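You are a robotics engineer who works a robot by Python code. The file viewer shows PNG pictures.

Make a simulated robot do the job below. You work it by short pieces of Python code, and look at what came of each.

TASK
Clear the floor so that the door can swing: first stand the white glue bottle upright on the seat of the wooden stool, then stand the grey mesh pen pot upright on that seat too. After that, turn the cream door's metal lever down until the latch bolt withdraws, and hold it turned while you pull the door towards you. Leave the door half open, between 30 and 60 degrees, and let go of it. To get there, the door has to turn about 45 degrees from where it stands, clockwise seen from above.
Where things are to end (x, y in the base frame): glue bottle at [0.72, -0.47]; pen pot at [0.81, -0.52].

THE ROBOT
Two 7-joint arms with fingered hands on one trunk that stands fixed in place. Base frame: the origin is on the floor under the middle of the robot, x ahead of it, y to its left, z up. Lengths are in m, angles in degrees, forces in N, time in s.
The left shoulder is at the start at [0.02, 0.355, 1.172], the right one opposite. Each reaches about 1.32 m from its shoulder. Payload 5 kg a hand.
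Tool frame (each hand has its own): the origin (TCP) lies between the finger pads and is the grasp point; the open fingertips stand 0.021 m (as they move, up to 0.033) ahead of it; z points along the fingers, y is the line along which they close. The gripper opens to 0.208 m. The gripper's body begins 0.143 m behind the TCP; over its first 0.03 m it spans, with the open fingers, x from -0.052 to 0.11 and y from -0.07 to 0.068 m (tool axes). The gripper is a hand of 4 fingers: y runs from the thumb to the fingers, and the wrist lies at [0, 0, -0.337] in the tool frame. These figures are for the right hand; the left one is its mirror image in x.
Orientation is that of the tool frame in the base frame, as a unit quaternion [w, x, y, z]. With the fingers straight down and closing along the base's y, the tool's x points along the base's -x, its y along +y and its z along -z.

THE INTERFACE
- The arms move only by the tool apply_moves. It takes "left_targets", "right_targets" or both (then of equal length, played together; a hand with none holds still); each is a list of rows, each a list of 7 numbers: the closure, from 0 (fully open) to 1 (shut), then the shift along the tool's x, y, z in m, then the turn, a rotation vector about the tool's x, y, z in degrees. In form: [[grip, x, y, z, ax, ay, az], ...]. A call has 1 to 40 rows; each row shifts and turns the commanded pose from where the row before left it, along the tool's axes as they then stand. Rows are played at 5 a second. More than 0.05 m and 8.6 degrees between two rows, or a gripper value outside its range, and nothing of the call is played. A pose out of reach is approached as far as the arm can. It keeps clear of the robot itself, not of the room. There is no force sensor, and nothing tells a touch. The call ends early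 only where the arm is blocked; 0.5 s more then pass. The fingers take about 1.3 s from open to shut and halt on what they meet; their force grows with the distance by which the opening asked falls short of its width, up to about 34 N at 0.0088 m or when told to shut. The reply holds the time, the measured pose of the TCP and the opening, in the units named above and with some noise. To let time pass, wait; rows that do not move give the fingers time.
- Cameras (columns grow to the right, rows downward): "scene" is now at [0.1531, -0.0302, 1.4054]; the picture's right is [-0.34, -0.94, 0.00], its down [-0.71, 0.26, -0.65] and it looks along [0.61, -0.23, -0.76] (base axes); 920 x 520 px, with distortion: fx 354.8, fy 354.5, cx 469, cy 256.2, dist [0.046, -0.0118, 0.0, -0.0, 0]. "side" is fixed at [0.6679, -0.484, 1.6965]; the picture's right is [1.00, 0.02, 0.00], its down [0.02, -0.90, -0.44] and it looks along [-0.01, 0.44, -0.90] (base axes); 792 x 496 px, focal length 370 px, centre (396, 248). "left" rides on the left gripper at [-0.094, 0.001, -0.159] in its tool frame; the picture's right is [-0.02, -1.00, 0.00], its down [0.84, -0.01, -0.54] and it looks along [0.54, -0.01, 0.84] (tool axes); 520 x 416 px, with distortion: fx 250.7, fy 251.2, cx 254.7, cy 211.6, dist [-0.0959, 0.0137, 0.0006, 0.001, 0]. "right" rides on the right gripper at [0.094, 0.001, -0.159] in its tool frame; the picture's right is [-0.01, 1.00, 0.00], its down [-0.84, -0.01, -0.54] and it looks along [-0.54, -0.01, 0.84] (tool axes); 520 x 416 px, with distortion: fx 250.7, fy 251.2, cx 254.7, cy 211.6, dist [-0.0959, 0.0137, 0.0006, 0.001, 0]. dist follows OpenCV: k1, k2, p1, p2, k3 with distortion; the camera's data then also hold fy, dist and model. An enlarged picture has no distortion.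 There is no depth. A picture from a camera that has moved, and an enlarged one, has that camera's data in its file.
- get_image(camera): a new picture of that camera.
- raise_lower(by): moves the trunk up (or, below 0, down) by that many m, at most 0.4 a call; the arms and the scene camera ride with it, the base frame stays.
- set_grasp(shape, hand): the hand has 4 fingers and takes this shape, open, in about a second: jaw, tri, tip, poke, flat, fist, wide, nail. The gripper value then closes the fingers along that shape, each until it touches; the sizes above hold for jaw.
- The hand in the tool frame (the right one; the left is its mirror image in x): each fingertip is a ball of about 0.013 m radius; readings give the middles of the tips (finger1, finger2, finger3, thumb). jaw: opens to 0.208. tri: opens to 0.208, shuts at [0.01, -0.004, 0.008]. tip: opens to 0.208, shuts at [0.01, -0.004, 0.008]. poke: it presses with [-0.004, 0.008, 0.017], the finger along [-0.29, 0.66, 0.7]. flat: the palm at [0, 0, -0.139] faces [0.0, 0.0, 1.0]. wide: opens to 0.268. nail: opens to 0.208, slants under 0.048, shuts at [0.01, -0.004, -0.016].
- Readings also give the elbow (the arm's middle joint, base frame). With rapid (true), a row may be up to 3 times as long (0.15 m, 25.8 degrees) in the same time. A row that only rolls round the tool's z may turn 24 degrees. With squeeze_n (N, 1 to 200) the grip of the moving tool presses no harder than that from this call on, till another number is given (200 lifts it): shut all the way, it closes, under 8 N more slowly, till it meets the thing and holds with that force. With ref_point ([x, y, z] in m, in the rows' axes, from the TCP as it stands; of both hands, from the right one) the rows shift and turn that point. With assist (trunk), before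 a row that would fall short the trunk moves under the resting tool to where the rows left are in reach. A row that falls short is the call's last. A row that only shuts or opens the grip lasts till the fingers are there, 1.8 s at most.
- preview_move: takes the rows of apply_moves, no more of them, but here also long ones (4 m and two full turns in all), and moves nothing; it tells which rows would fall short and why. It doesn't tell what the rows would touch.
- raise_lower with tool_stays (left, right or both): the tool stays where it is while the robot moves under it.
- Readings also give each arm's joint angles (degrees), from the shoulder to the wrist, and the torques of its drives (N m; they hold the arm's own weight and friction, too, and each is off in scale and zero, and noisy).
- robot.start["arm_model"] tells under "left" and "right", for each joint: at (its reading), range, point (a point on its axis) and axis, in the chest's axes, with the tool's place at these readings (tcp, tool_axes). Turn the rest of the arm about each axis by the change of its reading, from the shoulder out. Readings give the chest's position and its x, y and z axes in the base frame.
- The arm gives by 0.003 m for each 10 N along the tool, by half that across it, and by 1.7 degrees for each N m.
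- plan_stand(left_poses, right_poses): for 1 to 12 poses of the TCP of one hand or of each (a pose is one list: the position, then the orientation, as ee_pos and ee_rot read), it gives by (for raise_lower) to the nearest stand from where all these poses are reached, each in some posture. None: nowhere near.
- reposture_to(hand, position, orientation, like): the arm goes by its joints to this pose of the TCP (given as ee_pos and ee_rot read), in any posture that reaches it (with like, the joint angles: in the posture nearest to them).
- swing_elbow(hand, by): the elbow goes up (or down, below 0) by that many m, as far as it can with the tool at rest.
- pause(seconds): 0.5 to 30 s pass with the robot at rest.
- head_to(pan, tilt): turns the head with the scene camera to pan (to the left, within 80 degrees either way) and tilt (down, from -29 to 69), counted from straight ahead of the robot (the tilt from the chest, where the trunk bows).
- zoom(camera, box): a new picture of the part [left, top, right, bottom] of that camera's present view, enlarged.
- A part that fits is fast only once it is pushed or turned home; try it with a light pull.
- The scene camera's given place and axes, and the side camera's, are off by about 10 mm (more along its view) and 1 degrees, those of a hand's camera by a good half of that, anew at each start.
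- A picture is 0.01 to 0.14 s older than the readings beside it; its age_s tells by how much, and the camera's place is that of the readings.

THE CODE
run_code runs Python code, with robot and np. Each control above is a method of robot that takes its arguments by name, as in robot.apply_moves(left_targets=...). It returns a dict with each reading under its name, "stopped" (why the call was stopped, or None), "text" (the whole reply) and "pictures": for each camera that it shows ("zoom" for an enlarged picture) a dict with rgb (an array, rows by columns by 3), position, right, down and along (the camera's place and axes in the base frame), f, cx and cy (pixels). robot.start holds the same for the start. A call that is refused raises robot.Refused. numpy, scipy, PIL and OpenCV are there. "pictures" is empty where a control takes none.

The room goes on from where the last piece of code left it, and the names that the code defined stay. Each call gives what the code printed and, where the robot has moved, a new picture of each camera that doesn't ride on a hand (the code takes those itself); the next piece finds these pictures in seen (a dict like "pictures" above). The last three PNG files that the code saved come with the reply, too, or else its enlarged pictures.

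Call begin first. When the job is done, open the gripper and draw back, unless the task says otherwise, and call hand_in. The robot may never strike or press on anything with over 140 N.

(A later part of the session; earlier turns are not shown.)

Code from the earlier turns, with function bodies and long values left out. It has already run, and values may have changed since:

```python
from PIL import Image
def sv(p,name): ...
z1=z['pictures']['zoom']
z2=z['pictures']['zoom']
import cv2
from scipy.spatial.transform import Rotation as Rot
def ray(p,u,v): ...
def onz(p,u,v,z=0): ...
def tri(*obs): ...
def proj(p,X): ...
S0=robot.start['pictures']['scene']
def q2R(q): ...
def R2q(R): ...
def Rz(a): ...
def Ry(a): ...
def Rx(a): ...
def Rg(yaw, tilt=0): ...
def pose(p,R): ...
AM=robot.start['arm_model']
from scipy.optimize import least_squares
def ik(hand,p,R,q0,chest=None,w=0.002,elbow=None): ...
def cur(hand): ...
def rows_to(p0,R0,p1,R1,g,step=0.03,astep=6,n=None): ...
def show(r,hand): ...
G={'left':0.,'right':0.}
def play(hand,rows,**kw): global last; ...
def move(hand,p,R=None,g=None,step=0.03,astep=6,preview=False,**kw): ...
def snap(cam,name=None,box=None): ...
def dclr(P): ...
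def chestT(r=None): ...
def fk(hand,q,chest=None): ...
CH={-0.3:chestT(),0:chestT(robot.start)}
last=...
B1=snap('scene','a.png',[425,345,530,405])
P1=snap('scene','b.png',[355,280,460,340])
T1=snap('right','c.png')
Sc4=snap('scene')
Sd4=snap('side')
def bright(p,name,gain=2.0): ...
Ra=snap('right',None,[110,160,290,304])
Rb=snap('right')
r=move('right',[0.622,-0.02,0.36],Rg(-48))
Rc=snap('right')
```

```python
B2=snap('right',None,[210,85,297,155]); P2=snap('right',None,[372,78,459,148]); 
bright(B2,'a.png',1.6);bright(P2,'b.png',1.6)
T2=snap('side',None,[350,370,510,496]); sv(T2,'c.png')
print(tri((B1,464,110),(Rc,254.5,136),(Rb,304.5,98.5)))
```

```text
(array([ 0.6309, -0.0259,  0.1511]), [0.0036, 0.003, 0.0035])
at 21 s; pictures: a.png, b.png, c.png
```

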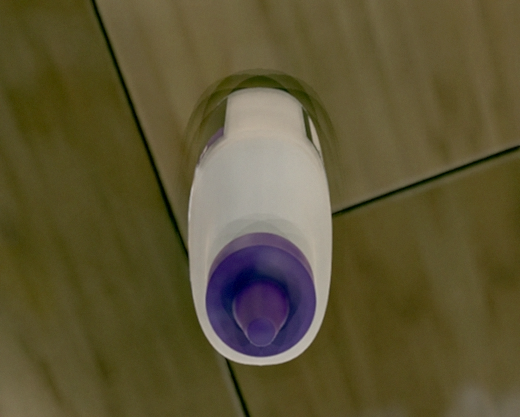

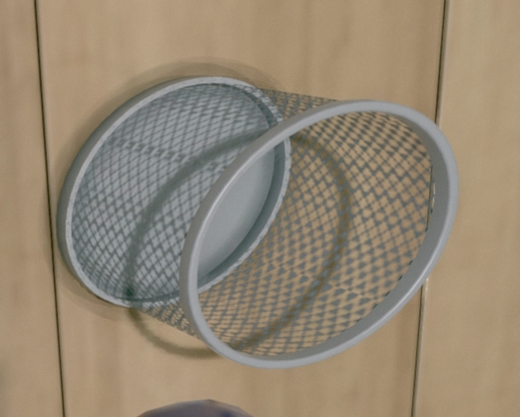

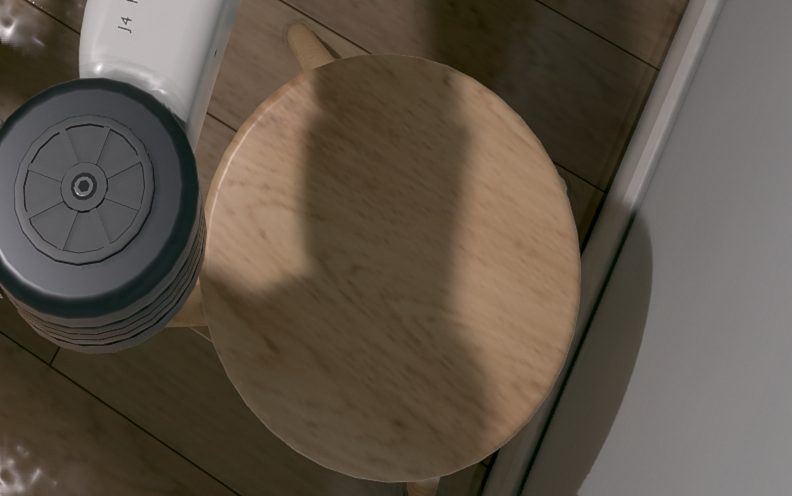

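```python
RcF=[snap('right',None,b) for b in ([130,0,390,208],[260,0,520,208],[130,120,390,328])]
sift=cv2.SIFT_create(nfeatures=4000,contrastThreshold=0.015)
def rect(p,res=0.002,x0=0.3,x1=1.3,y0=-0.7,y1=0.5,z=0):
    xs=np.arange(x0,x1,res);ys=np.arange(y0,y1,res)
    X,Y=np.meshgrid(xs,ys,indexing='ij')
    P=np.stack([X.ravel(),Y.ravel(),np.full(X.size,z)],1)
    D=P-p['position'];c=np.stack([D@p['right'],D@p['down'],D@p['along']],1)
    x=c[:,0]/c[:,2];y=c[:,1]/c[:,2];r2=x*x+y*y
    k=np.array(p.get('dist',np.zeros(5)));f=1+k[0]*r2+k[1]*r2*r2
    u=(x*f+2*k[2]*x*y+k[3]*(r2+2*x*x))*p['f']+p['cx'];v=(y*f+k[2]*(r2+2*y*y)+2*k[3]*x*y)*p.get('fy',p['f'])+p['cy']
    bad=(c[:,2]<=0.02)|(r2>3.5);u[bad]=-10;v[bad]=-10
    return cv2.remap(p['rgb'],u.reshape(X.shape).astype('f4'),v.reshape(X.shape).astype('f4'),cv2.INTER_LINEAR)
views={'R0':robot.start['pictures']['right'],'T1':T1,'Rb':Rb,'Rc':Rc,'Sc4':Sc4,'Sd4':Sd4}
ims=[]
for k,p in views.items():
    a=rect(p).astype(float); a=np.clip(a/np.percentile(a,90)*200,0,255).astype('u1')
    a=np.ascontiguousarray(a[::-1,::-1])
    for X in np.arange(0.4,1.3,0.2):
        for Y in np.arange(-0.6,0.5,0.2):
            cv2.drawMarker(a,(int((0.5-Y)/0.002),int((1.3-X)/0.002)),(255,0,0),cv2.MARKER_CROSS,8)
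    cv2.putText(a,k,(10,30),0,1,(255,255,0),2); ims.append(a)
Image.fromarray(np.vstack([np.hstack(ims[:3]),np.hstack(ims[3:])])).save('a.png')
p0,R0=cur('right')
tips=np.array(last['right_fingertips'])@R0.T+p0
a=Rc['rgb'].copy(); a=cv2.resize(a,None,fx=2,fy=2)
for t in tips:
    uv=proj(Rc,t)[0]; d=np.linalg.norm(t-Rc['position']); cv2.circle(a,(int(uv[0]*2+.5),int(uv[1]*2+.5)),int(2*250*0.013/d),(255,255,0),1)
Image.fromarray(a).save('b.png')
```

```text
at 21 s; pictures: a.png, b.png
```

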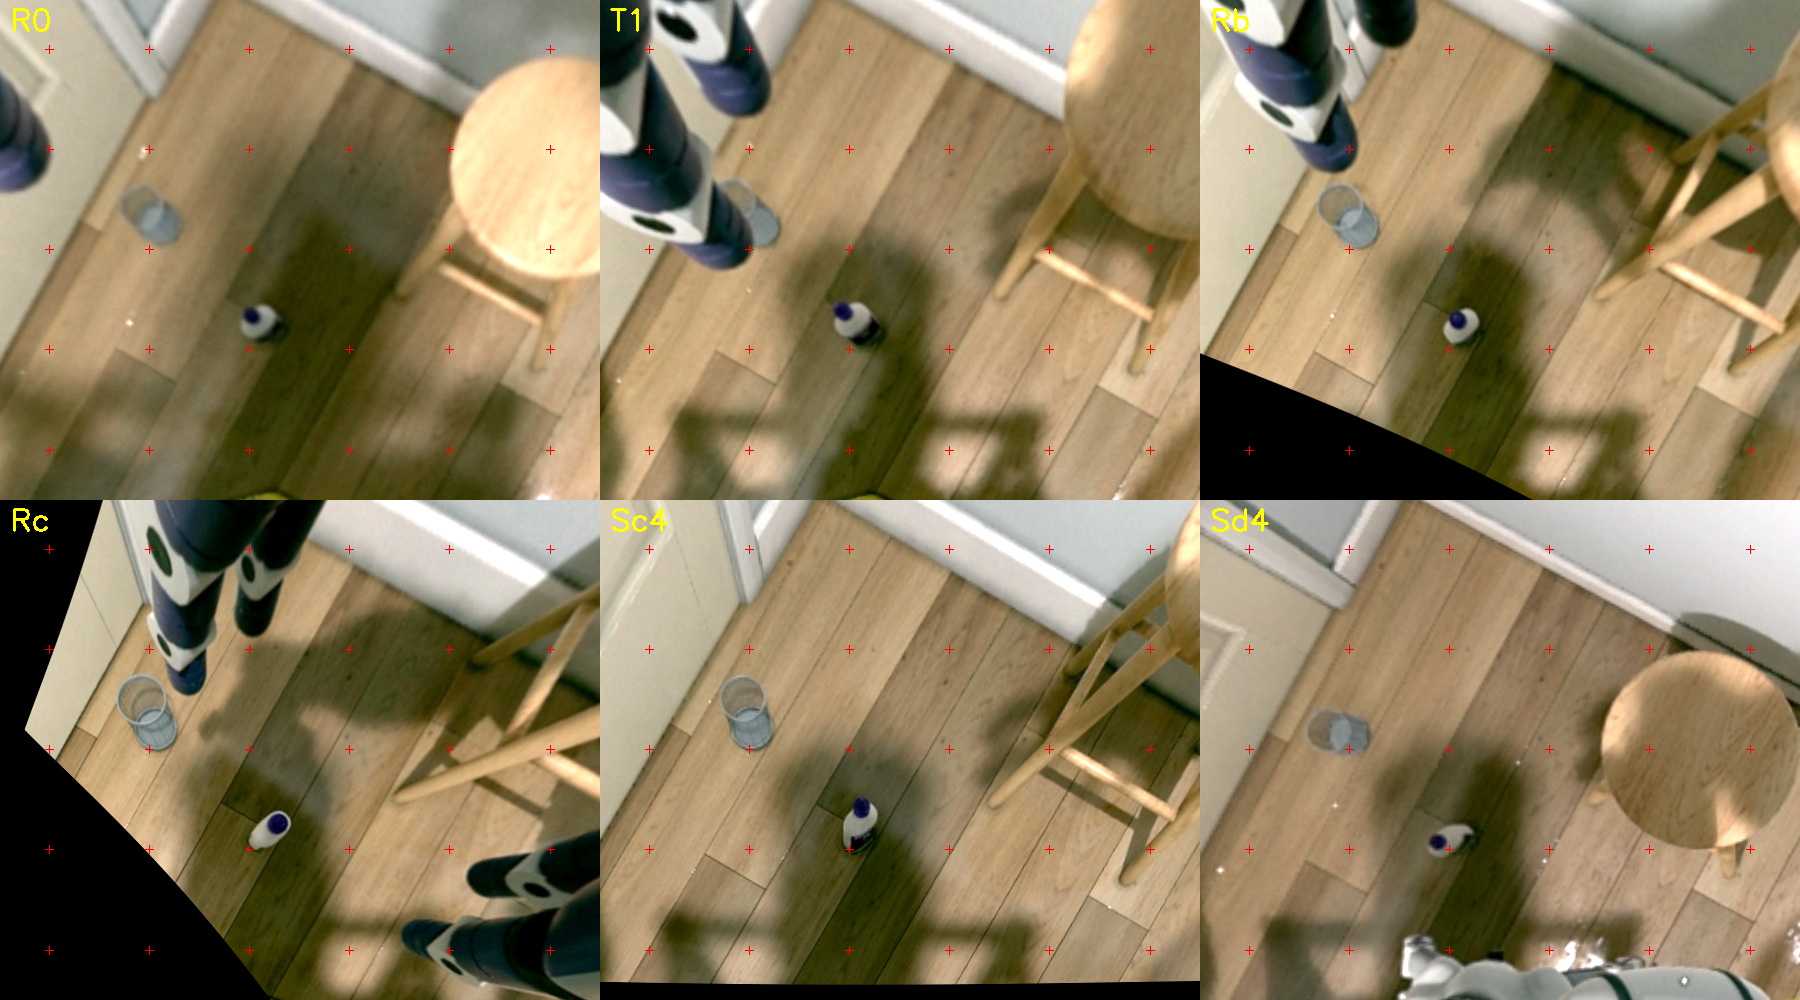

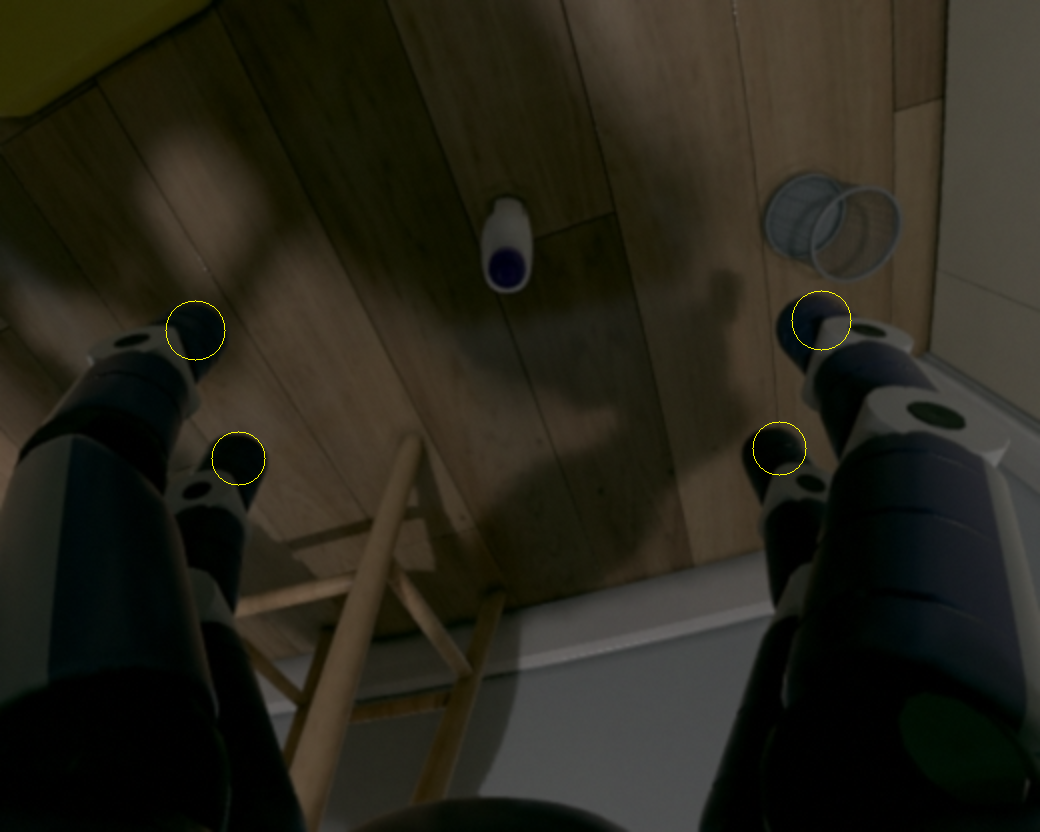

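```python
def hp(a):
    g=np.log(cv2.cvtColor(a,cv2.COLOR_RGB2GRAY).astype('f4')+4)
    return cv2.GaussianBlur(g,(0,0),1.2)-cv2.GaussianBlur(g,(0,0),5)
views.update({'S0':S0,'RcF0':RcF[0],'RcF1':RcF[1],'RcF2':RcF[2],'z1':z1,'z2':z2})
camof={'R0':'right','T1':'right','Rb':'right','Rc':'right','RcF0':'right','RcF1':'right','RcF2':'right','Sc4':'scene','S0':'scene','z1':'scene','Sd4':'side','z2':'side'}
RH={k:hp(rect(p)) for k,p in views.items()}
pts0=[(0.692,0.064),(0.592,0.288),(0.522,0.168),(0.516,-0.476),(0.45,-0.594),(0.824,0.32),(1.15,-0.2),(1.09,0.21),(0.626,-0.05)]
obs=[]
for j,(X,Y) in enumerate(pts0[:6]):
    i0=int(round((X-0.3)/0.002));j0=int(round((Y+0.7)/0.002));h=13;s=12
    T=RH['Sc4'][i0-h:i0+h+1,j0-h:j0+h+1]
    for k in views:
        W=RH[k][i0-h-s:i0+h+s+1,j0-h-s:j0+h+s+1]
        m=cv2.matchTemplate(W,T,cv2.TM_CCOEFF_NORMED);a,b=np.unravel_index(m.argmax(),m.shape)
        if m.max()>0.6 and 0<a<2*s and 0<b<2*s:
            da=0.5*(m[a-1,b]-m[a+1,b])/(m[a-1,b]-2*m[a,b]+m[a+1,b]);db=0.5*(m[a,b-1]-m[a,b+1])/(m[a,b-1]-2*m[a,b]+m[a,b+1])
            P=np.array([0.3+(i0+a+da-s)*0.002,-0.7+(j0+b+db-s)*0.002,0]);obs.append((j,k,proj(views[k],P)[0],m.max()))
print(len(obs),[(j,k,round(float(c),2)) for j,k,_,c in obs])
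def corr(p,x):
    A=np.array([p['right'],p['down'],p['along']]).T
    q=dict(p);q['position']=np.array(p['position'])+A@x[:3];A=A@Rot.from_rotvec(x[3:6]).as_matrix()
    q['right'],q['down'],q['along']=A.T;return q
tipobs=np.array([[807,325],[771,451],[234,462],[190,333]])/2-0.25
tipnom=np.array([[0.029,0.1165,0.0085],[-0.029,0.1165,0.0085],[-0.029,-0.1165,0.0085],[0.029,-0.1165,0.0085]])@R0.T+p0
names=['right','scene','side']
def res(x):
    C={n:x[6*i:6*i+6] for i,n in enumerate(names)};P=x[18:].reshape(-1,2);e=[]
    for j,k,uv,c in obs:
        e+=list((onz(corr(views[k],C[camof[k]]),*uv)[:2]-P[j])/0.0015)
    e+=list(((proj(corr(Rc,C['right']),tipnom)-tipobs)/2.0).ravel())
    for n in names:
        s=0.55 if n=='right' else 1
        e+=list(C[n][:3]/(0.007*s))+list(C[n][3:]/(np.radians(0.7)*s))
    return np.array(e)
sol=least_squares(res,np.concatenate([np.zeros(18),np.array(pts0[:6]).ravel()]),loss='soft_l1',x_scale=0.01)
CAL={n:sol.x[6*i:6*i+6] for i,n in enumerate(names)}
for n in names: print(n,CAL[n][:3]*1000,np.degrees(CAL[n][3:]))
print(sol.x[18:].reshape(-1,2)); print(np.round(res(sol.x),1))
cR=lambda p:corr(p,CAL['right']);cS=lambda p:corr(p,CAL['scene']);cD=lambda p:corr(p,CAL['side'])
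print('tip',tri((cS(B1),464,108),(cR(B2),261,334),(cD(z2),284,334),(cS(z1),581,289)))
```

```text
43 [(0, 'R0', 0.8), (0, 'Rb', 0.94), (0, 'Rc', 0.93), (0, 'Sc4', 1.0), (0, 'Sd4', 0.85), (0, 'S0', 0.93), (0, 'RcF0', 0.93), (0, 'RcF1', 0.94), (0, 'z1', 0.89), (0, 'z2', 0.94), (1, 'R0', 0.88), (1, 'T1', 0.93), (1, 'Rb', 0.98), (1, 'Sc4', 1.0), (1, 'Sd4', 0.93), (1, 'S0', 0.98), (1, 'z2', 0.96), (2, 'R0', 0.82), (2, 'T1', 0.9), (2, 'Rb', 0.95), (2, 'Sc4', 1.0), (2, 'Sd4', 0.91), (2, 'S0', 0.96), (2, 'z2', 0.93), (3, 'T1', 0.95), (3, 'Rb', 0.93), (3, 'Sc4', 1.0), (3, 'Sd4', 0.96), (3, 'S0', 0.94), (4, 'T1', 0.95), (4, 'Rb', 0.77), (4, 'Sc4', 1.0), (4, 'Sd4', 0.94), (4, 'S0', 0.94), (5, 'R0', 0.91), (5, 'Rb', 0.96), (5, 'Rc', 0.96), (5, 'Sc4', 1.0), (5, 'Sd4', 0.93), (5, 'S0', 0.97), (5, 'RcF1', 0.93), (5, 'z1', 0.93), (5, 'z2', 0.91)]
right [ 2.2435  0.8375 -3.1131] [0.316  0.479  0.0918]
scene [-0.584  -0.4501  4.6987] [ 0.3188 -0.1795 -1.0888]
side [0.3493 0.645  5.2669] [-0.07    0.4532  0.6511]
[[ 0.6991  0.0619]
 [ 0.5944  0.2829]
 [ 0.5273  0.163 ]
 [ 0.5337 -0.482 ]
 [ 0.4696 -0.6021]
 [ 0.8254  0.3191]]
[ 0.7 -1.2  0.7  0.2 -0.6 -0.5 -0.   0.1 -0.4 -0.   0.  -0.2  0.   0.3 -0.1  0.1 -1.2  0.7  0.6  0.1  0.2 -0.1 -1.1 -1.1  0.2  0.2  0.2  0.2 -1.2  0.8  0.2
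  0.4  1.  -0.5  0.3  1.  -0.8 -0.7  0.8  0.1 -0.1 -0.2 -0.8  0.8 -0.1  0.1  0.8 -0.9 -1.  -0.1  0.7  1.  -0.1 -0.1  0.2 -0.2  0.1 -0.3 -1.  -0.   0.8  0.
 -0.1  0.  -0.1 -0.1  0.4  0.1  0.1 -0.  -0.2  0.5 -0.3  0.1  0.1 -0.  -1.2  0.9  0.8 -0.   0.1  0.  -0.3 -0.7  0.8 -0.8  0.3 -0.3 -0.4 -0.3  0.3 -0.9  0.2
  0.2  0.6  0.2 -0.8  0.8  1.2  0.2 -0.1 -0.1  0.7  0.5 -0.3 -1.6  0.   0.1  0.8 -0.1  0.6  0.9]
tip (array([ 0.6307, -0.0232,  0.1693]), [0.002, 0.0007, 0.0014, 0.0031])
at 21 s; pictures: none, as the robot has not moved
```

```python
def fitcirc(ob,x0):
    def f(x):
        e=[]
        for p,uvs in ob:
            for uv in uvs: e.append(np.linalg.norm(onz(p,*uv,x[2])[:2]-x[:2])-x[3])
        return np.array(e)
    s=least_squares(f,x0); return s.x,np.round(s.fun*1000,1)
print('pot top',*fitcirc([(cS(P1),[(308,190),(440,72),(550,165),(415,279),(340,108),(520,98),(335,250),(510,240)]),(cR(P2),[(180,285),(275,368),(458,195),(365,100),(230,168),(400,312),(430,118),(205,345)])],[0.83,0.19,0.1,0.042]))
print('pot bottom',*fitcirc([(cS(P1),[(345,325),(455,408),(572,300),(375,385),(540,372)]),(cR(P2),[(58,230),(210,77),(100,130),(130,307),(80,283),(292,160)])],[0.83,0.19,0.0,0.042]))
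print('seat',*fitcirc([(cD(T2),[(395,55),(581,275),(400,482),(203,290),(500,100),(540,415),(260,420),(550,160)]),(cR(Ra),[(245,355),(394,240),(350,315),(130,317),(80,150),(75,262)]),(cS(Sc4),[(804,266),(785,233),(745,207),(655,208),(641,228)]),(cS(S0),[(538,250),(581,288),(496,276),(565,261),(510,256)])],[0.77,-0.5,0.42,0.15]))
# bottle outline at shoulder height
for z in (0.10,0.11,0.12):
    print(z,[onz(cR(B2),*uv,z)[:2] for uv in [(190,240),(332,240),(260,365)]],[onz(cS(B1),*uv,z)[:2] for uv in [(352,265),(557,200),(520,140)]])
print(onz(cR(B2),263,88),onz(cS(B1),410,435),onz(cS(B1),352,390),onz(cS(B1),540,345))
for z in (0.13,0.14,0.15):print('cap',z,onz(cR(B2),261,301,z),onz(cS(B1),461,153,z))
```

```text
pot top [0.8284 0.1879 0.116  0.0404] [-0.9 -0.6  0.4  1.8  0.4  0.1  0.7  0.3 -0.3 -0.8  0.4 -1.4 -0.5  1.5 -0.4 -0.7]
pot bottom [0.8377 0.1917 0.0152 0.0415] [-1.5  1.4  0.   0.5  1.7 -0.3 -1.3 -0.8 -0.6 -1.1  2. ]
seat [ 0.7675 -0.5019  0.4431  0.1442] [ 2.7  2.5 -0.1 -1.3  2.1  4.4  0.1  2.5  1.8  4.  -6.  -3.3 -0.1 -1.4  0.6  4.4  5.9 -6.6  2.6 -2.3 -1.8 -1.8 -4.9 -4. ]
0.1 [array([ 0.611 , -0.0308]), array([ 0.6418, -0.0038]), array([ 0.6503, -0.045 ])] [array([0.6158, 0.007 ]), array([ 0.6365, -0.0528]), array([ 0.6548, -0.0422])]
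0.11 [array([ 0.6098, -0.0287]), array([ 0.6399, -0.0024]), array([ 0.6482, -0.0427])] [array([0.6118, 0.0069]), array([ 0.6322, -0.0522]), array([ 0.6503, -0.0417])]
0.12 [array([ 0.6085, -0.0267]), array([ 0.6379, -0.001 ]), array([ 0.646 , -0.0403])] [array([0.6078, 0.0068]), array([ 0.628 , -0.0516]), array([ 0.6459, -0.0412])]
[0.61   0.0035 0.    ] [ 0.6022 -0.0116  0.    ] [0.6158 0.0068 0.    ] [ 0.6311 -0.0525  0.    ]
cap 0.13 [ 0.6323 -0.0243  0.13  ] [ 0.6372 -0.0238  0.13  ]
cap 0.14 [ 0.6305 -0.0223  0.14  ] [ 0.6328 -0.0235  0.14  ]
cap 0.15 [ 0.6286 -0.0203  0.15  ] [ 0.6284 -0.0232  0.15  ]
at 21 s; pictures: none, as the robot has not moved
```

```python
r=move('right',[0.630,-0.022,0.22],Rg(-48),g=0.5)
print(last['right_fingertips'])
Rd=snap('right'); bright(Rd,'a.png',1.8)
B3=snap('right',None,[190,110,320,214]); bright(B3,'b.png',1.8)
print(proj(cR(B3),[0.6307,-0.0232,0.169]))
```

```text
t 22.6 stopped None right [ 0.632  -0.0207  0.2194] [0.001 0.405 0.914 0.003] open 0.1338 
  q [  99.9   16.1 -110.   101.7   81.5  -69.8   45.6] elbow [ 0.5769 -0.4628  0.7215] chest 0.7716 
  tau [61.19 -1.03 27.07  1.54 -0.12 -0.52  0.85]
[[0.0289, 0.075, 0.0082], [-0.0292, 0.074, 0.0101], [-0.0293, -0.0733, 0.009], [0.0295, -0.0837, 0.0095]]
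[[229.9926 274.2337]]
at 23 s; pictures: scene, side, a.png, b.png
```

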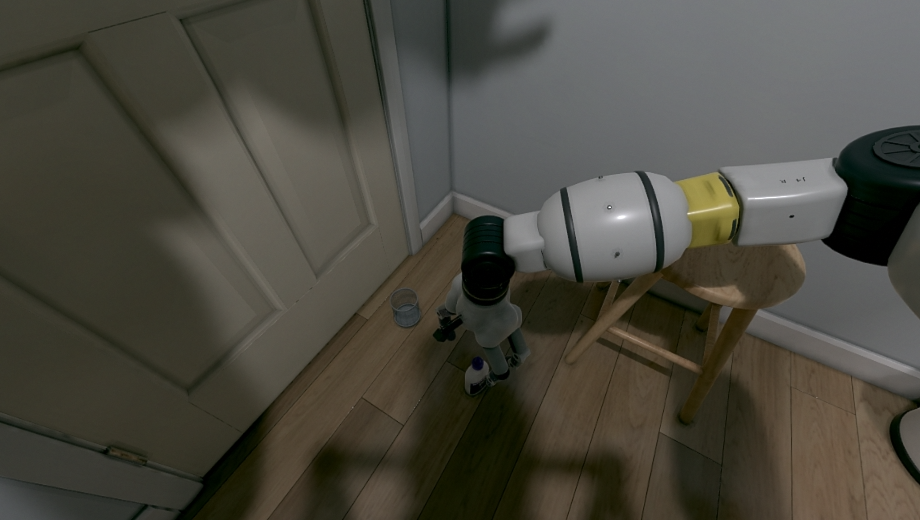

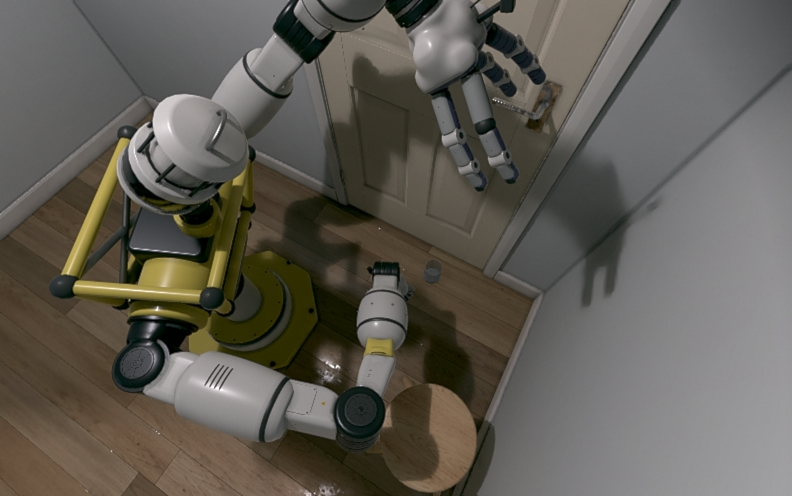

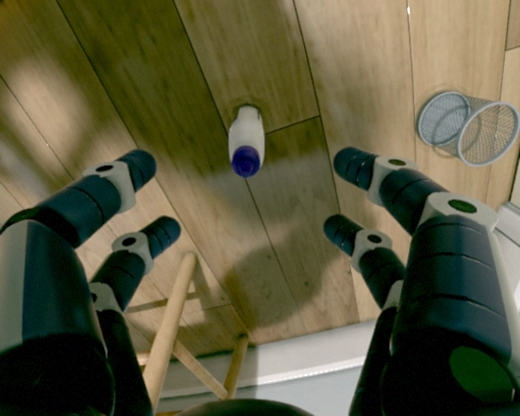

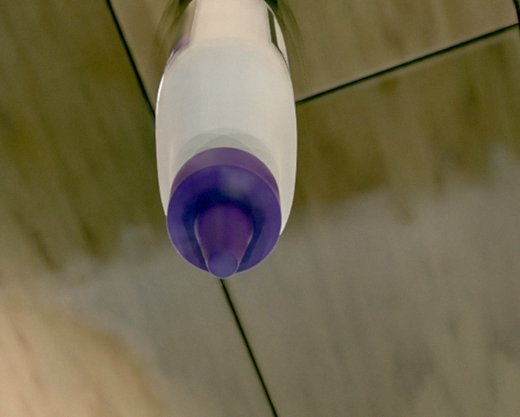

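```python
print(tri((cS(B1),464,108),(cR(B2),261,334),(cR(B3),222,266),(cD(z2),284,334)))
r=move('right',[0.629,-0.0225,0.13],Rg(-48),step=0.025)
r=move('right',[0.629,-0.0225,0.075],Rg(-48),step=0.02)
print(last['right_fingertips'])
Re=snap('right'); bright(Re,'a.png',1.8)
bright(snap('scene',None,[400,290,560,420]),'b.png',1.8)
```

```text
(array([ 0.6304, -0.0227,  0.1703]), [0.002, 0.0004, 0.0028, 0.0012])
t 24.3 stopped None right [ 0.6292 -0.0208  0.1296] [-0.001  0.407  0.914  0.002] open 0.1033 
  q [  93.8   14.  -113.6   96.2   76.7  -65.4   44.9] elbow [ 0.573  -0.4458  0.6696] chest 0.7729 
  tau [60.52 -1.81 25.34  3.67 -0.08 -0.54  0.72]
t 25.5 stopped None right [ 0.6282 -0.0264  0.0762] [-0.001  0.405  0.914  0.003] open 0.1034 
  q [  90.4   13.  -115.7   92.6   74.   -62.4   44.3] elbow [ 0.567  -0.4352  0.6391] chest 0.7728 
  tau [60.49 -2.81 25.04  4.71 -0.26 -0.45  0.75]
[[0.0287, 0.0647, 0.0089], [-0.0286, 0.0656, 0.0089], [-0.0289, -0.0654, 0.0091], [0.0287, -0.0634, 0.0082]]
at 26 s; pictures: scene, side, a.png, b.png
```

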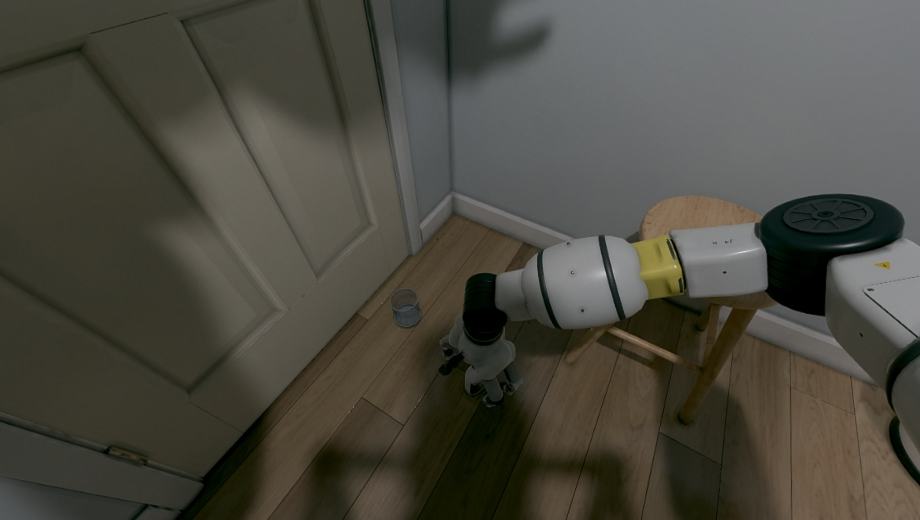

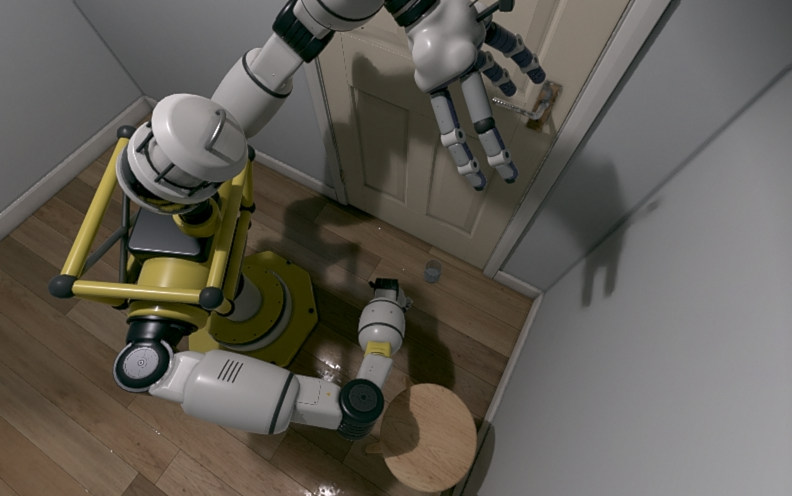

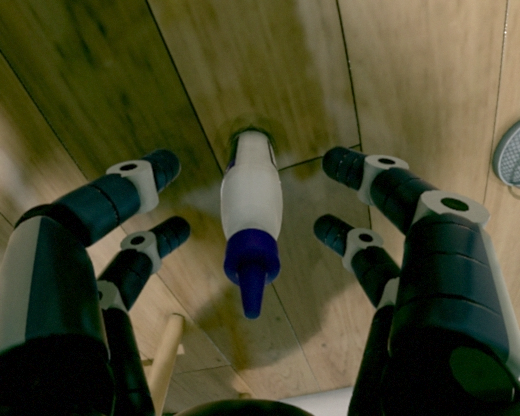

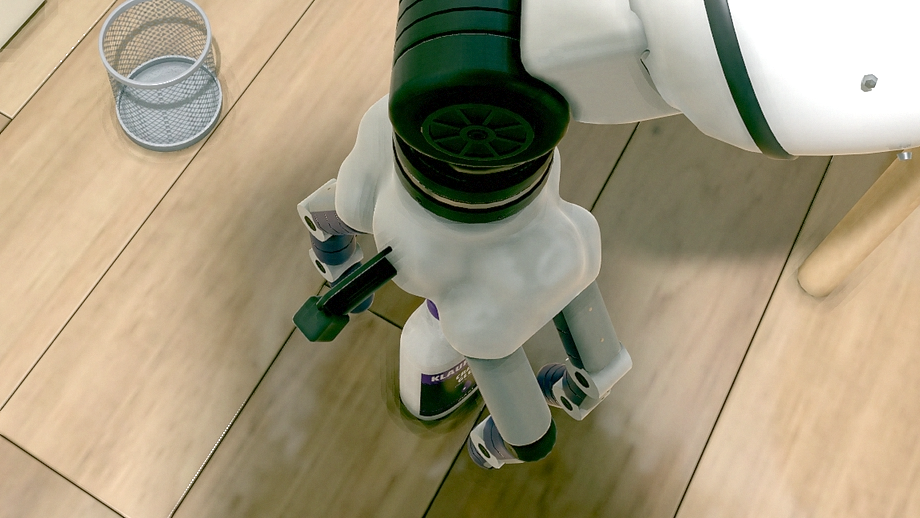

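```python
def settle(hand='right',s=0.5):
    global last
    last=robot.pause(seconds=s); show(last,hand)
def grip(hand,g,n=1,**kw):
    g0=G[hand]
    return play(hand,[[g0+(g-g0)*(i+1)/n,0,0,0,0,0,0] for i in range(n)],**kw)
settle()
r=move('right',[0.6302,-0.0225,0.073],Rg(-48),g=0.68); settle()
Re=snap('right'); print(tri((cS(B1),464,108),(cR(B2),261,334),(cR(B3),222,266)))
bright(Re,'a.png',1.8)
r=grip('right',1.0,n=4,squeeze_n=14); settle(s=0.8)
print(last['right_fingertips'])
Rf=snap('right'); bright(Rf,'b.png',1.8)
```

```text
t 26.0 stopped None right [ 0.6277 -0.0253  0.0754] [ 0.001  0.405  0.914 -0.001] open 0.1034 
  q [  90.5   12.7 -115.8   92.5   74.   -62.8   44.5] elbow [ 0.5653 -0.4369  0.639 ] chest 0.7726 
  tau [61.25 -2.71 25.21  5.52 -0.2  -0.53  0.9 ]
t 26.8 stopped None right [ 0.6314 -0.024   0.073 ] [0.    0.41  0.912 0.001] open 0.0731 
  q [  90.2   12.6 -115.5   91.8   74.3  -62.6   44.3] elbow [ 0.5658 -0.4337  0.6318] chest 0.7727 
  tau [61.98 -6.12 26.31  6.1  -0.08 -0.39  0.85]
t 27.3 stopped None right [ 0.6312 -0.0237  0.0731] [0.    0.409 0.913 0.003] open 0.0663 
  q [  90.2   12.7 -115.5   91.8   74.2  -62.5   44.3] elbow [ 0.5653 -0.4343  0.6344] chest 0.7726 
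  tau [61.24 -1.67 24.43  5.25 -0.29 -0.51  0.81]
(array([ 0.6293, -0.0223,  0.1728]), [0.0021, 0.0007, 0.0024])
t 29.7 stopped None right [ 0.6311 -0.0238  0.073 ] [-0.002  0.41   0.912  0.003] open 0.0338 
  q [  90.2   12.7 -115.5   91.8   74.2  -62.5   44.3] elbow [ 0.5653 -0.4343  0.6344] chest 0.7726 
  tau [62.75 -3.44 25.46  5.18 -0.38 -0.42  0.89]
t 30.5 stopped None right [ 0.6311 -0.0238  0.0729] [-0.002  0.409  0.913  0.003] open 0.0338 
  q [  90.2   12.7 -115.5   91.8   74.2  -62.5   44.3] elbow [ 0.5653 -0.4343  0.6344] chest 0.7726 
  tau [62.35 -2.02 25.01  4.95 -0.45 -0.28  0.89]
[[0.0295, 0.0287, 0.0069], [-0.029, 0.022, 0.0051], [-0.0281, -0.0224, 0.0055], [0.0289, -0.0272, 0.0072]]
at 31 s; pictures: scene, side, a.png, b.png
```

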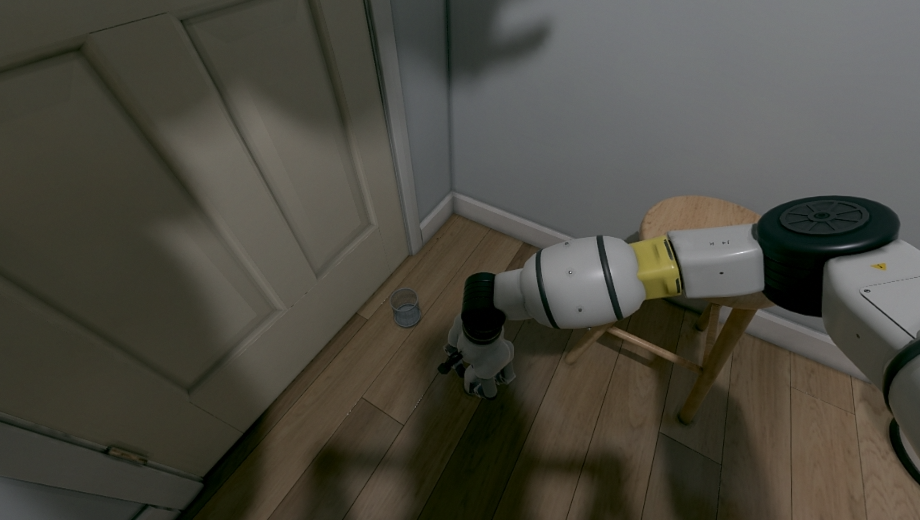

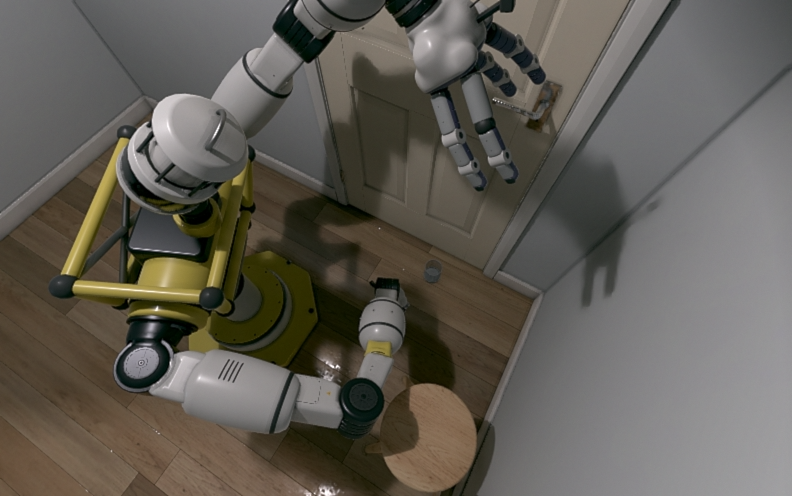

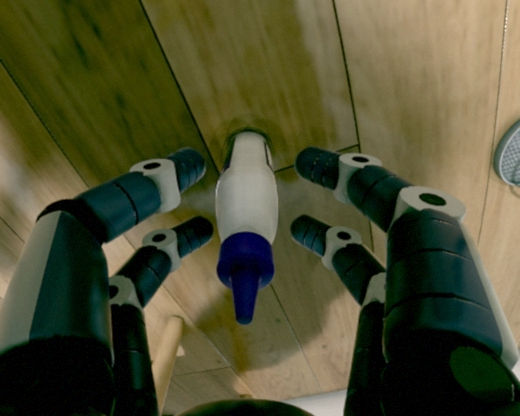

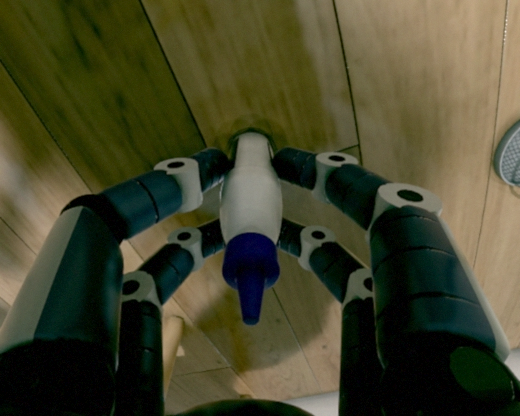

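```python
pG,RG=cur('right')
r=move('right',pG+[0,0,0.04],RG,step=0.01)
Rg1=snap('right'); bright(Rg1,'a.png',1.8); print(last['right_fingertips'])
r=move('right',pG+[-0.01,0,0.20],RG,step=0.025)
Rg2=snap('right'); bright(Rg2,'b.png',1.8); print(last['right_fingertips'])
bright(snap('scene',None,[400,260,580,420]),'c.png',1.6)
```

```text
t 31.8 stopped None right [ 0.6306 -0.0212  0.1123] [-0.001  0.409  0.913  0.003] open 0.0332 
  q [  92.4   13.8 -113.6   94.8   75.6  -65.    44.8] elbow [ 0.5705 -0.4421  0.6558] chest 0.7726 
  tau [62.97 -3.   26.41  4.44 -0.16 -0.56  0.82]
[[0.0286, 0.0272, 0.0071], [-0.0297, 0.0205, 0.0053], [-0.0287, -0.0222, 0.0052], [0.0302, -0.0274, 0.0077]]
t 33.6 stopped None right [ 0.622 -0.023  0.273] [0.    0.41  0.912 0.003] open 0.0331 
  q [ 102.8   17.4 -107.4  105.4   84.2  -72.9   47.4] elbow [ 0.5757 -0.4733  0.7504] chest 0.7732 
  tau [62.84 -0.72 28.07  1.94 -0.13 -0.37  0.82]
[[0.0286, 0.0272, 0.0071], [-0.0297, 0.0205, 0.0053], [-0.0287, -0.0222, 0.0052], [0.0302, -0.0274, 0.0077]]
at 34 s; pictures: scene, side, a.png, b.png, c.png
```

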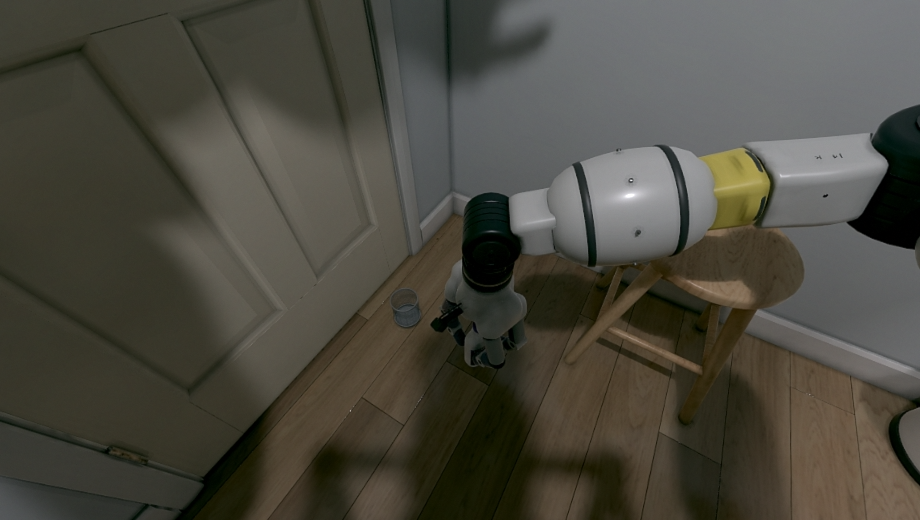

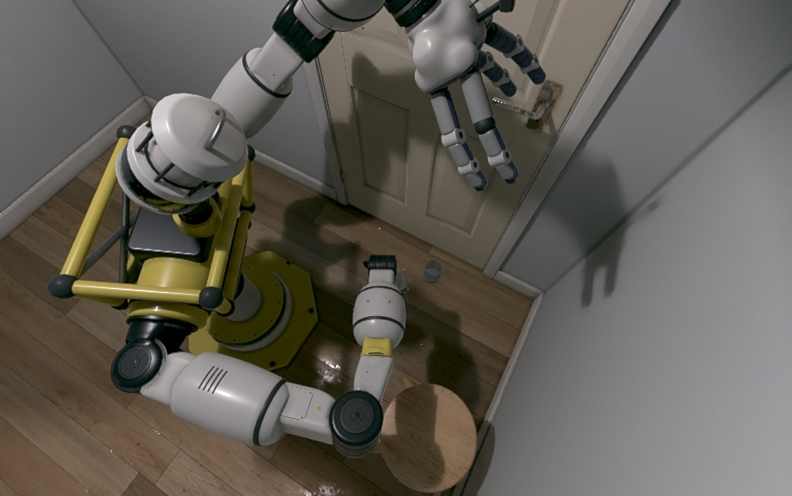

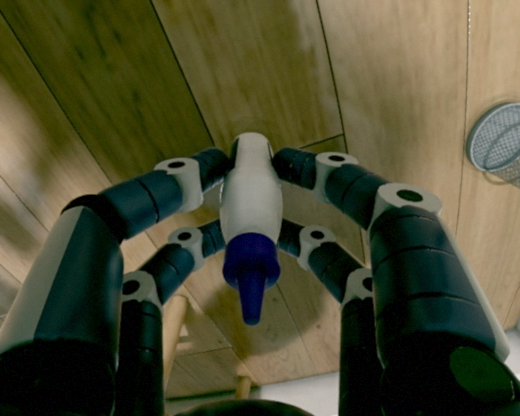

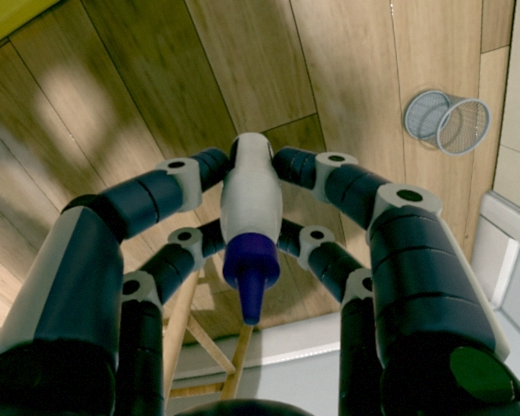

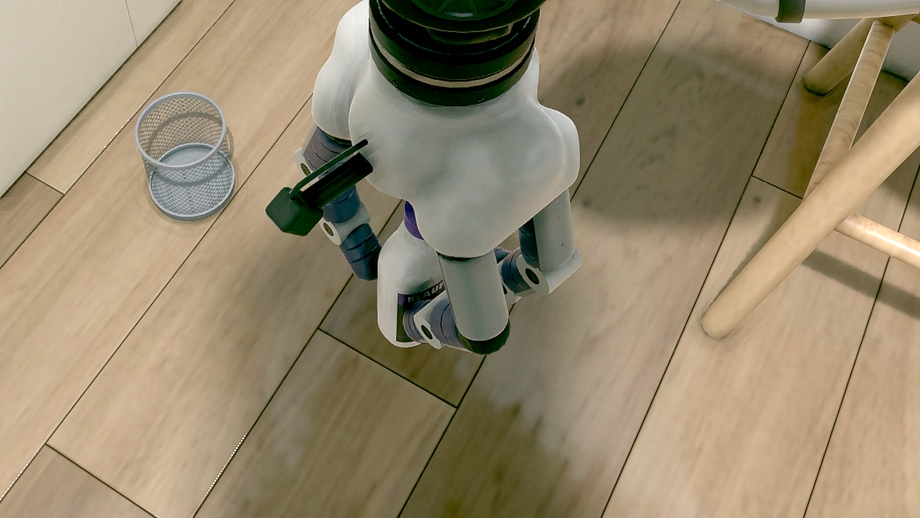

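```python
RB=Rg(-48).T@RG  # small offset of the grasp orientation
r=move('right',[0.62,-0.06,0.62],Rg(-48)@RB); settle()
V1=snap('right'); 
r=move('right',[0.66,-0.30,0.63],Rg(-20)@RB); settle()
V2=snap('right'); bright(V2,'a.png',1.6); V2z=snap('right',None,[40,90,260,266])
r=move('right',[0.72,-0.47,0.61],Rg(50)@RB); settle()
V3=snap('right'); bright(V3,'b.png',1.6); print(last['right_fingertips'])
```

```text
t 37.1 stopped None right [ 0.622  -0.0572  0.6216] [-0.003  0.41   0.912  0.001] open 0.0327 
  q [123.7  23.1 -90.8 106.3 109.9 -91.5  41.7] elbow [ 0.532  -0.5206  0.9343] chest 0.7732 
  tau [59.39  2.12 27.29 -9.32 -0.48 -0.45  0.84]
t 37.6 stopped None right [ 0.6221 -0.0572  0.6217] [-0.003  0.41   0.912  0.   ] open 0.0327 
  q [123.7  23.1 -90.8 106.2 109.9 -91.6  41.7] elbow [ 0.532  -0.5206  0.9343] chest 0.7732 
  tau [59.62  1.92 27.77 -9.06 -0.31 -0.31  0.86]
t 40.7 stopped None right [ 0.6599 -0.3004  0.6281] [-0.002  0.174  0.985  0.001] open 0.0326 
  q [120.6  47.5 -88.3 110.8 106.4 -99.   -5.2] elbow [ 0.434  -0.7064  0.8829] chest 0.7748 
  tau [56.57 -4.89 27.82 -7.34 -0.22 -0.69  0.82]
t 41.2 stopped None right [ 0.6598 -0.3004  0.6284] [-0.002  0.174  0.985  0.001] open 0.0326 
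  q [120.6  47.5 -88.3 110.8 106.4 -99.   -5.2] elbow [ 0.434  -0.7064  0.8829] chest 0.775 
  tau [56.92 -4.44 27.51 -8.   -0.33 -0.45  0.79]
t 44.0 stopped None right [ 0.7187 -0.4712  0.6124] [-0.002 -0.421  0.907  0.005] open 0.0326 
  q [ 116.6   58.1  -86.4  101.3  100.4 -103.   -95.1] elbow [ 0.3718 -0.7671  0.8362] chest 0.7716 
  tau [54.19 -6.19 23.11 -4.29 -0.61 -0.13  0.68]
t 44.5 stopped None right [ 0.7184 -0.4735  0.6087] [-0.002 -0.42   0.908  0.003] open 0.0326 
  q [ 116.5   58.2  -86.3  101.6  100.1 -103.   -94.8] elbow [ 0.3729 -0.7715  0.8357] chest 0.7721 
  tau [54.85 -6.15 28.1  -4.3  -0.63 -0.45  0.92]
[[0.0286, 0.0272, 0.0071], [-0.0297, 0.0205, 0.0053], [-0.0287, -0.0222, 0.0052], [0.0302, -0.0274, 0.0077]]
at 44 s; pictures: scene, side, a.png, b.png
```

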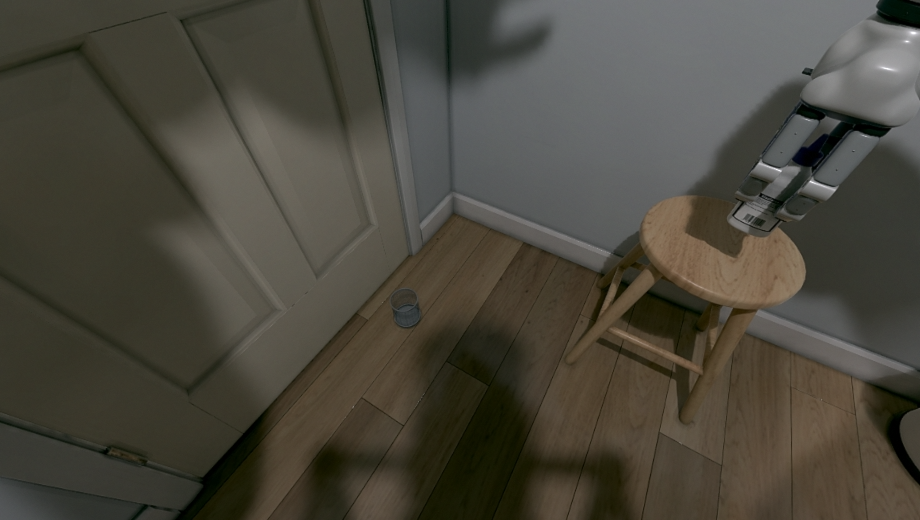

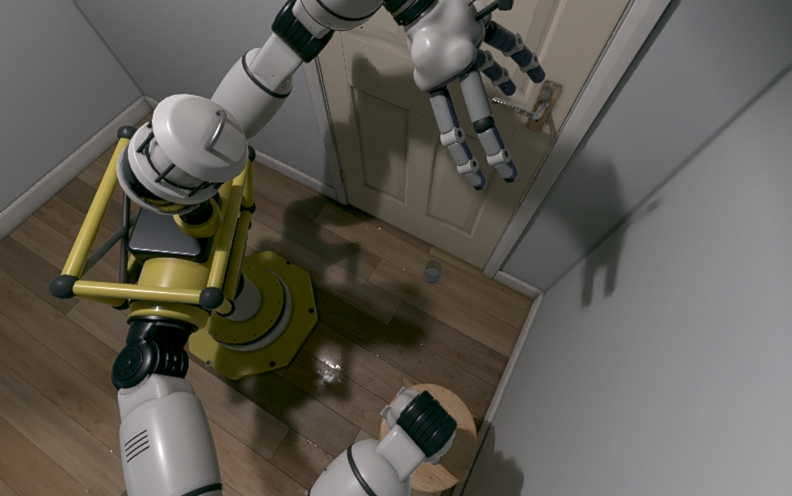

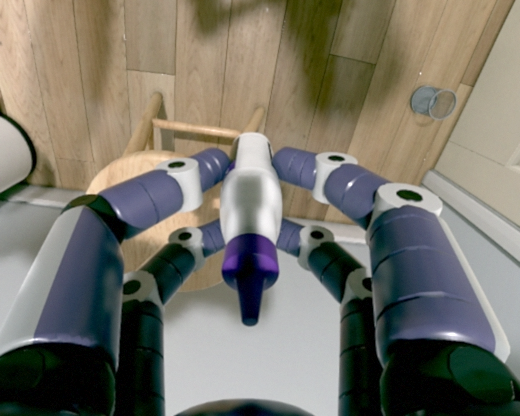

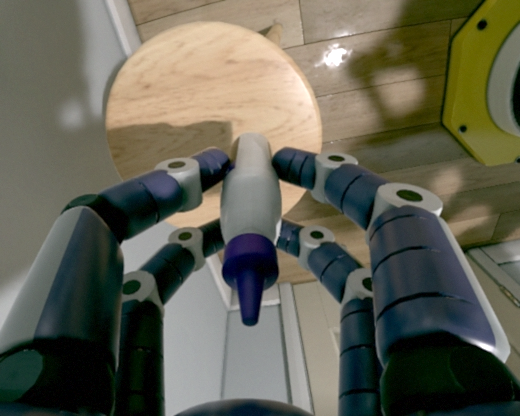

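```python
V3z=snap('right',None,[100,0,330,184]); V3s=snap('scene',None,[620,170,830,320])
r=move('right',[0.70,-0.54,0.61],Rg(50)@RB); settle()
V4z=snap('right',None,[90,20,330,212])
r=move('right',[0.72,-0.47,0.56],Rg(50)@RB); settle()
V5z=snap('right',None,[60,0,330,216])
def sweep(pa,pb,box,zs,res=0.0007):
    out=[]
    for z in zs:
        A=hp(rect(pa,res,*box,z));B=hp(rect(pb,res,*box,z)); s=10
        m=cv2.matchTemplate(B,A[s+6:-s-6,s+6:-s-6],cv2.TM_CCOEFF_NORMED);c=m.shape[0]//2
        a,b=np.unravel_index(m.argmax(),m.shape)
        out.append((round(z,3),round(float(m.max()),2),round((a-c)*res*1000,1),round((b-c)*res*1000,1)))
    return out
box=(0.71,0.81,-0.62,-0.54)
zs=np.arange(0.425,0.47,0.005)
for nm,p in [('V4',cR(V4z)),('V5',cR(V5z)),('Ra',cR(Ra)),('scene',cS(V3s)),('side',cD(T2))]:
    print(nm,[tuple(map(float,o)) for o in sweep(cR(V3z),p,box,zs)])
ims=[rect(p,0.001,0.6,0.94,-0.67,-0.33,0.445)[::-1,::-1] for p in (cR(V3z),cR(V4z),cR(V5z),cR(Ra),cS(V3s),cD(T2))]
Image.fromarray(np.vstack([np.hstack(ims[:3]),np.hstack(ims[3:])])).save('a.png')
```

```text
t 45.7 stopped None right [ 0.7023 -0.5392  0.6099] [-0.007 -0.42   0.908  0.003] open 0.0317 
  q [ 117.    63.9  -86.2  101.5   99.5 -104.6 -100.6] elbow [ 0.3293 -0.7956  0.8269] chest 0.7689 
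  tau [52.58 -8.18 28.32 -3.69 -0.56 -0.68  0.84]
t 46.2 stopped None right [ 0.7023 -0.5397  0.6099] [-0.007 -0.42   0.908  0.001] open 0.0317 
  q [ 117.1   63.9  -86.3  101.6   99.3 -104.7 -100.5] elbow [ 0.3322 -0.7951  0.8266] chest 0.7688 
  tau [53.46 -7.57 27.76 -4.05 -0.43 -0.7   0.89]
t 47.4 stopped None right [ 0.7187 -0.4698  0.5593] [-0.002 -0.422  0.906 -0.001] open 0.0317 
  q [112.5  59.  -87.  103.7  97.1 -99.4 -94.7] elbow [ 0.3698 -0.7739  0.8161] chest 0.7734 
  tau [54.84 -4.72 28.41 -2.98 -0.42 -0.51  0.67]
t 47.9 stopped None right [ 0.721  -0.4692  0.5588] [-0.001 -0.422  0.906  0.   ] open 0.0317 
  q [112.4  59.1 -87.  103.7  97.1 -99.3 -94.7] elbow [ 0.3696 -0.7761  0.815 ] chest 0.7733 
  tau [55.67 -3.95 28.59 -3.07 -0.46 -0.59  0.76]
V4 [(0.425, 0.21, 9.1, -0.7), (0.43, 0.21, 10.5, -2.1), (0.435, 0.23, 11.2, -3.5), (0.44, 0.24, 11.2, -4.2), (0.445, 0.24, 11.2, -4.9), (0.45, 0.24, 11.2, -6.3), (0.455, 0.23, 11.2, -7.0), (0.46, 0.21, 9.1, -7.0), (0.465, 0.19, 5.6, -6.3)]
V5 [(0.425, 0.8, 0.0, -0.7), (0.43, 0.82, -1.4, 0.0), (0.435, 0.83, -1.4, 0.0), (0.44, 0.84, -1.4, 0.0), (0.445, 0.84, -2.1, 0.0), (0.45, 0.84, -2.1, 0.0), (0.455, 0.84, -2.8, 0.7), (0.46, 0.84, -3.5, 0.7), (0.465, 0.84, -3.5, 0.7)]
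Ra [(0.425, 0.5, 4.9, -11.2), (0.43, 0.73, 7.0, -11.2), (0.435, 0.83, 7.0, -10.5), (0.44, 0.83, 4.2, -7.7), (0.445, 0.81, 2.1, -4.9), (0.45, 0.8, 0.0, -2.8), (0.455, 0.78, -2.1, 0.0), (0.46, 0.77, -4.9, 2.8), (0.465, 0.75, -7.0, 4.9)]
scene [(0.425, 0.27, -4.9, -5.6), (0.43, 0.31, -8.4, 0.0), (0.435, 0.34, -11.2, 4.2), (0.44, 0.43, 2.8, -11.2), (0.445, 0.35, -0.7, -5.6), (0.45, 0.27, -11.2, 3.5), (0.455, 0.19, -11.2, 7.0), (0.46, 0.13, -7.0, 7.0), (0.465, 0.09, 0.0, 4.2)]
side [(0.425, 0.74, -2.8, -4.2), (0.43, 0.78, -1.4, -4.2), (0.435, 0.81, 0.0, -4.2), (0.44, 0.82, 0.7, -4.2), (0.445, 0.82, 2.8, -4.9), (0.45, 0.8, 3.5, -4.9), (0.455, 0.78, 4.9, -4.9), (0.46, 0.74, 7.0, -5.6), (0.465, 0.69, 7.7, -5.6)]
at 48 s; pictures: scene, side, a.png
```

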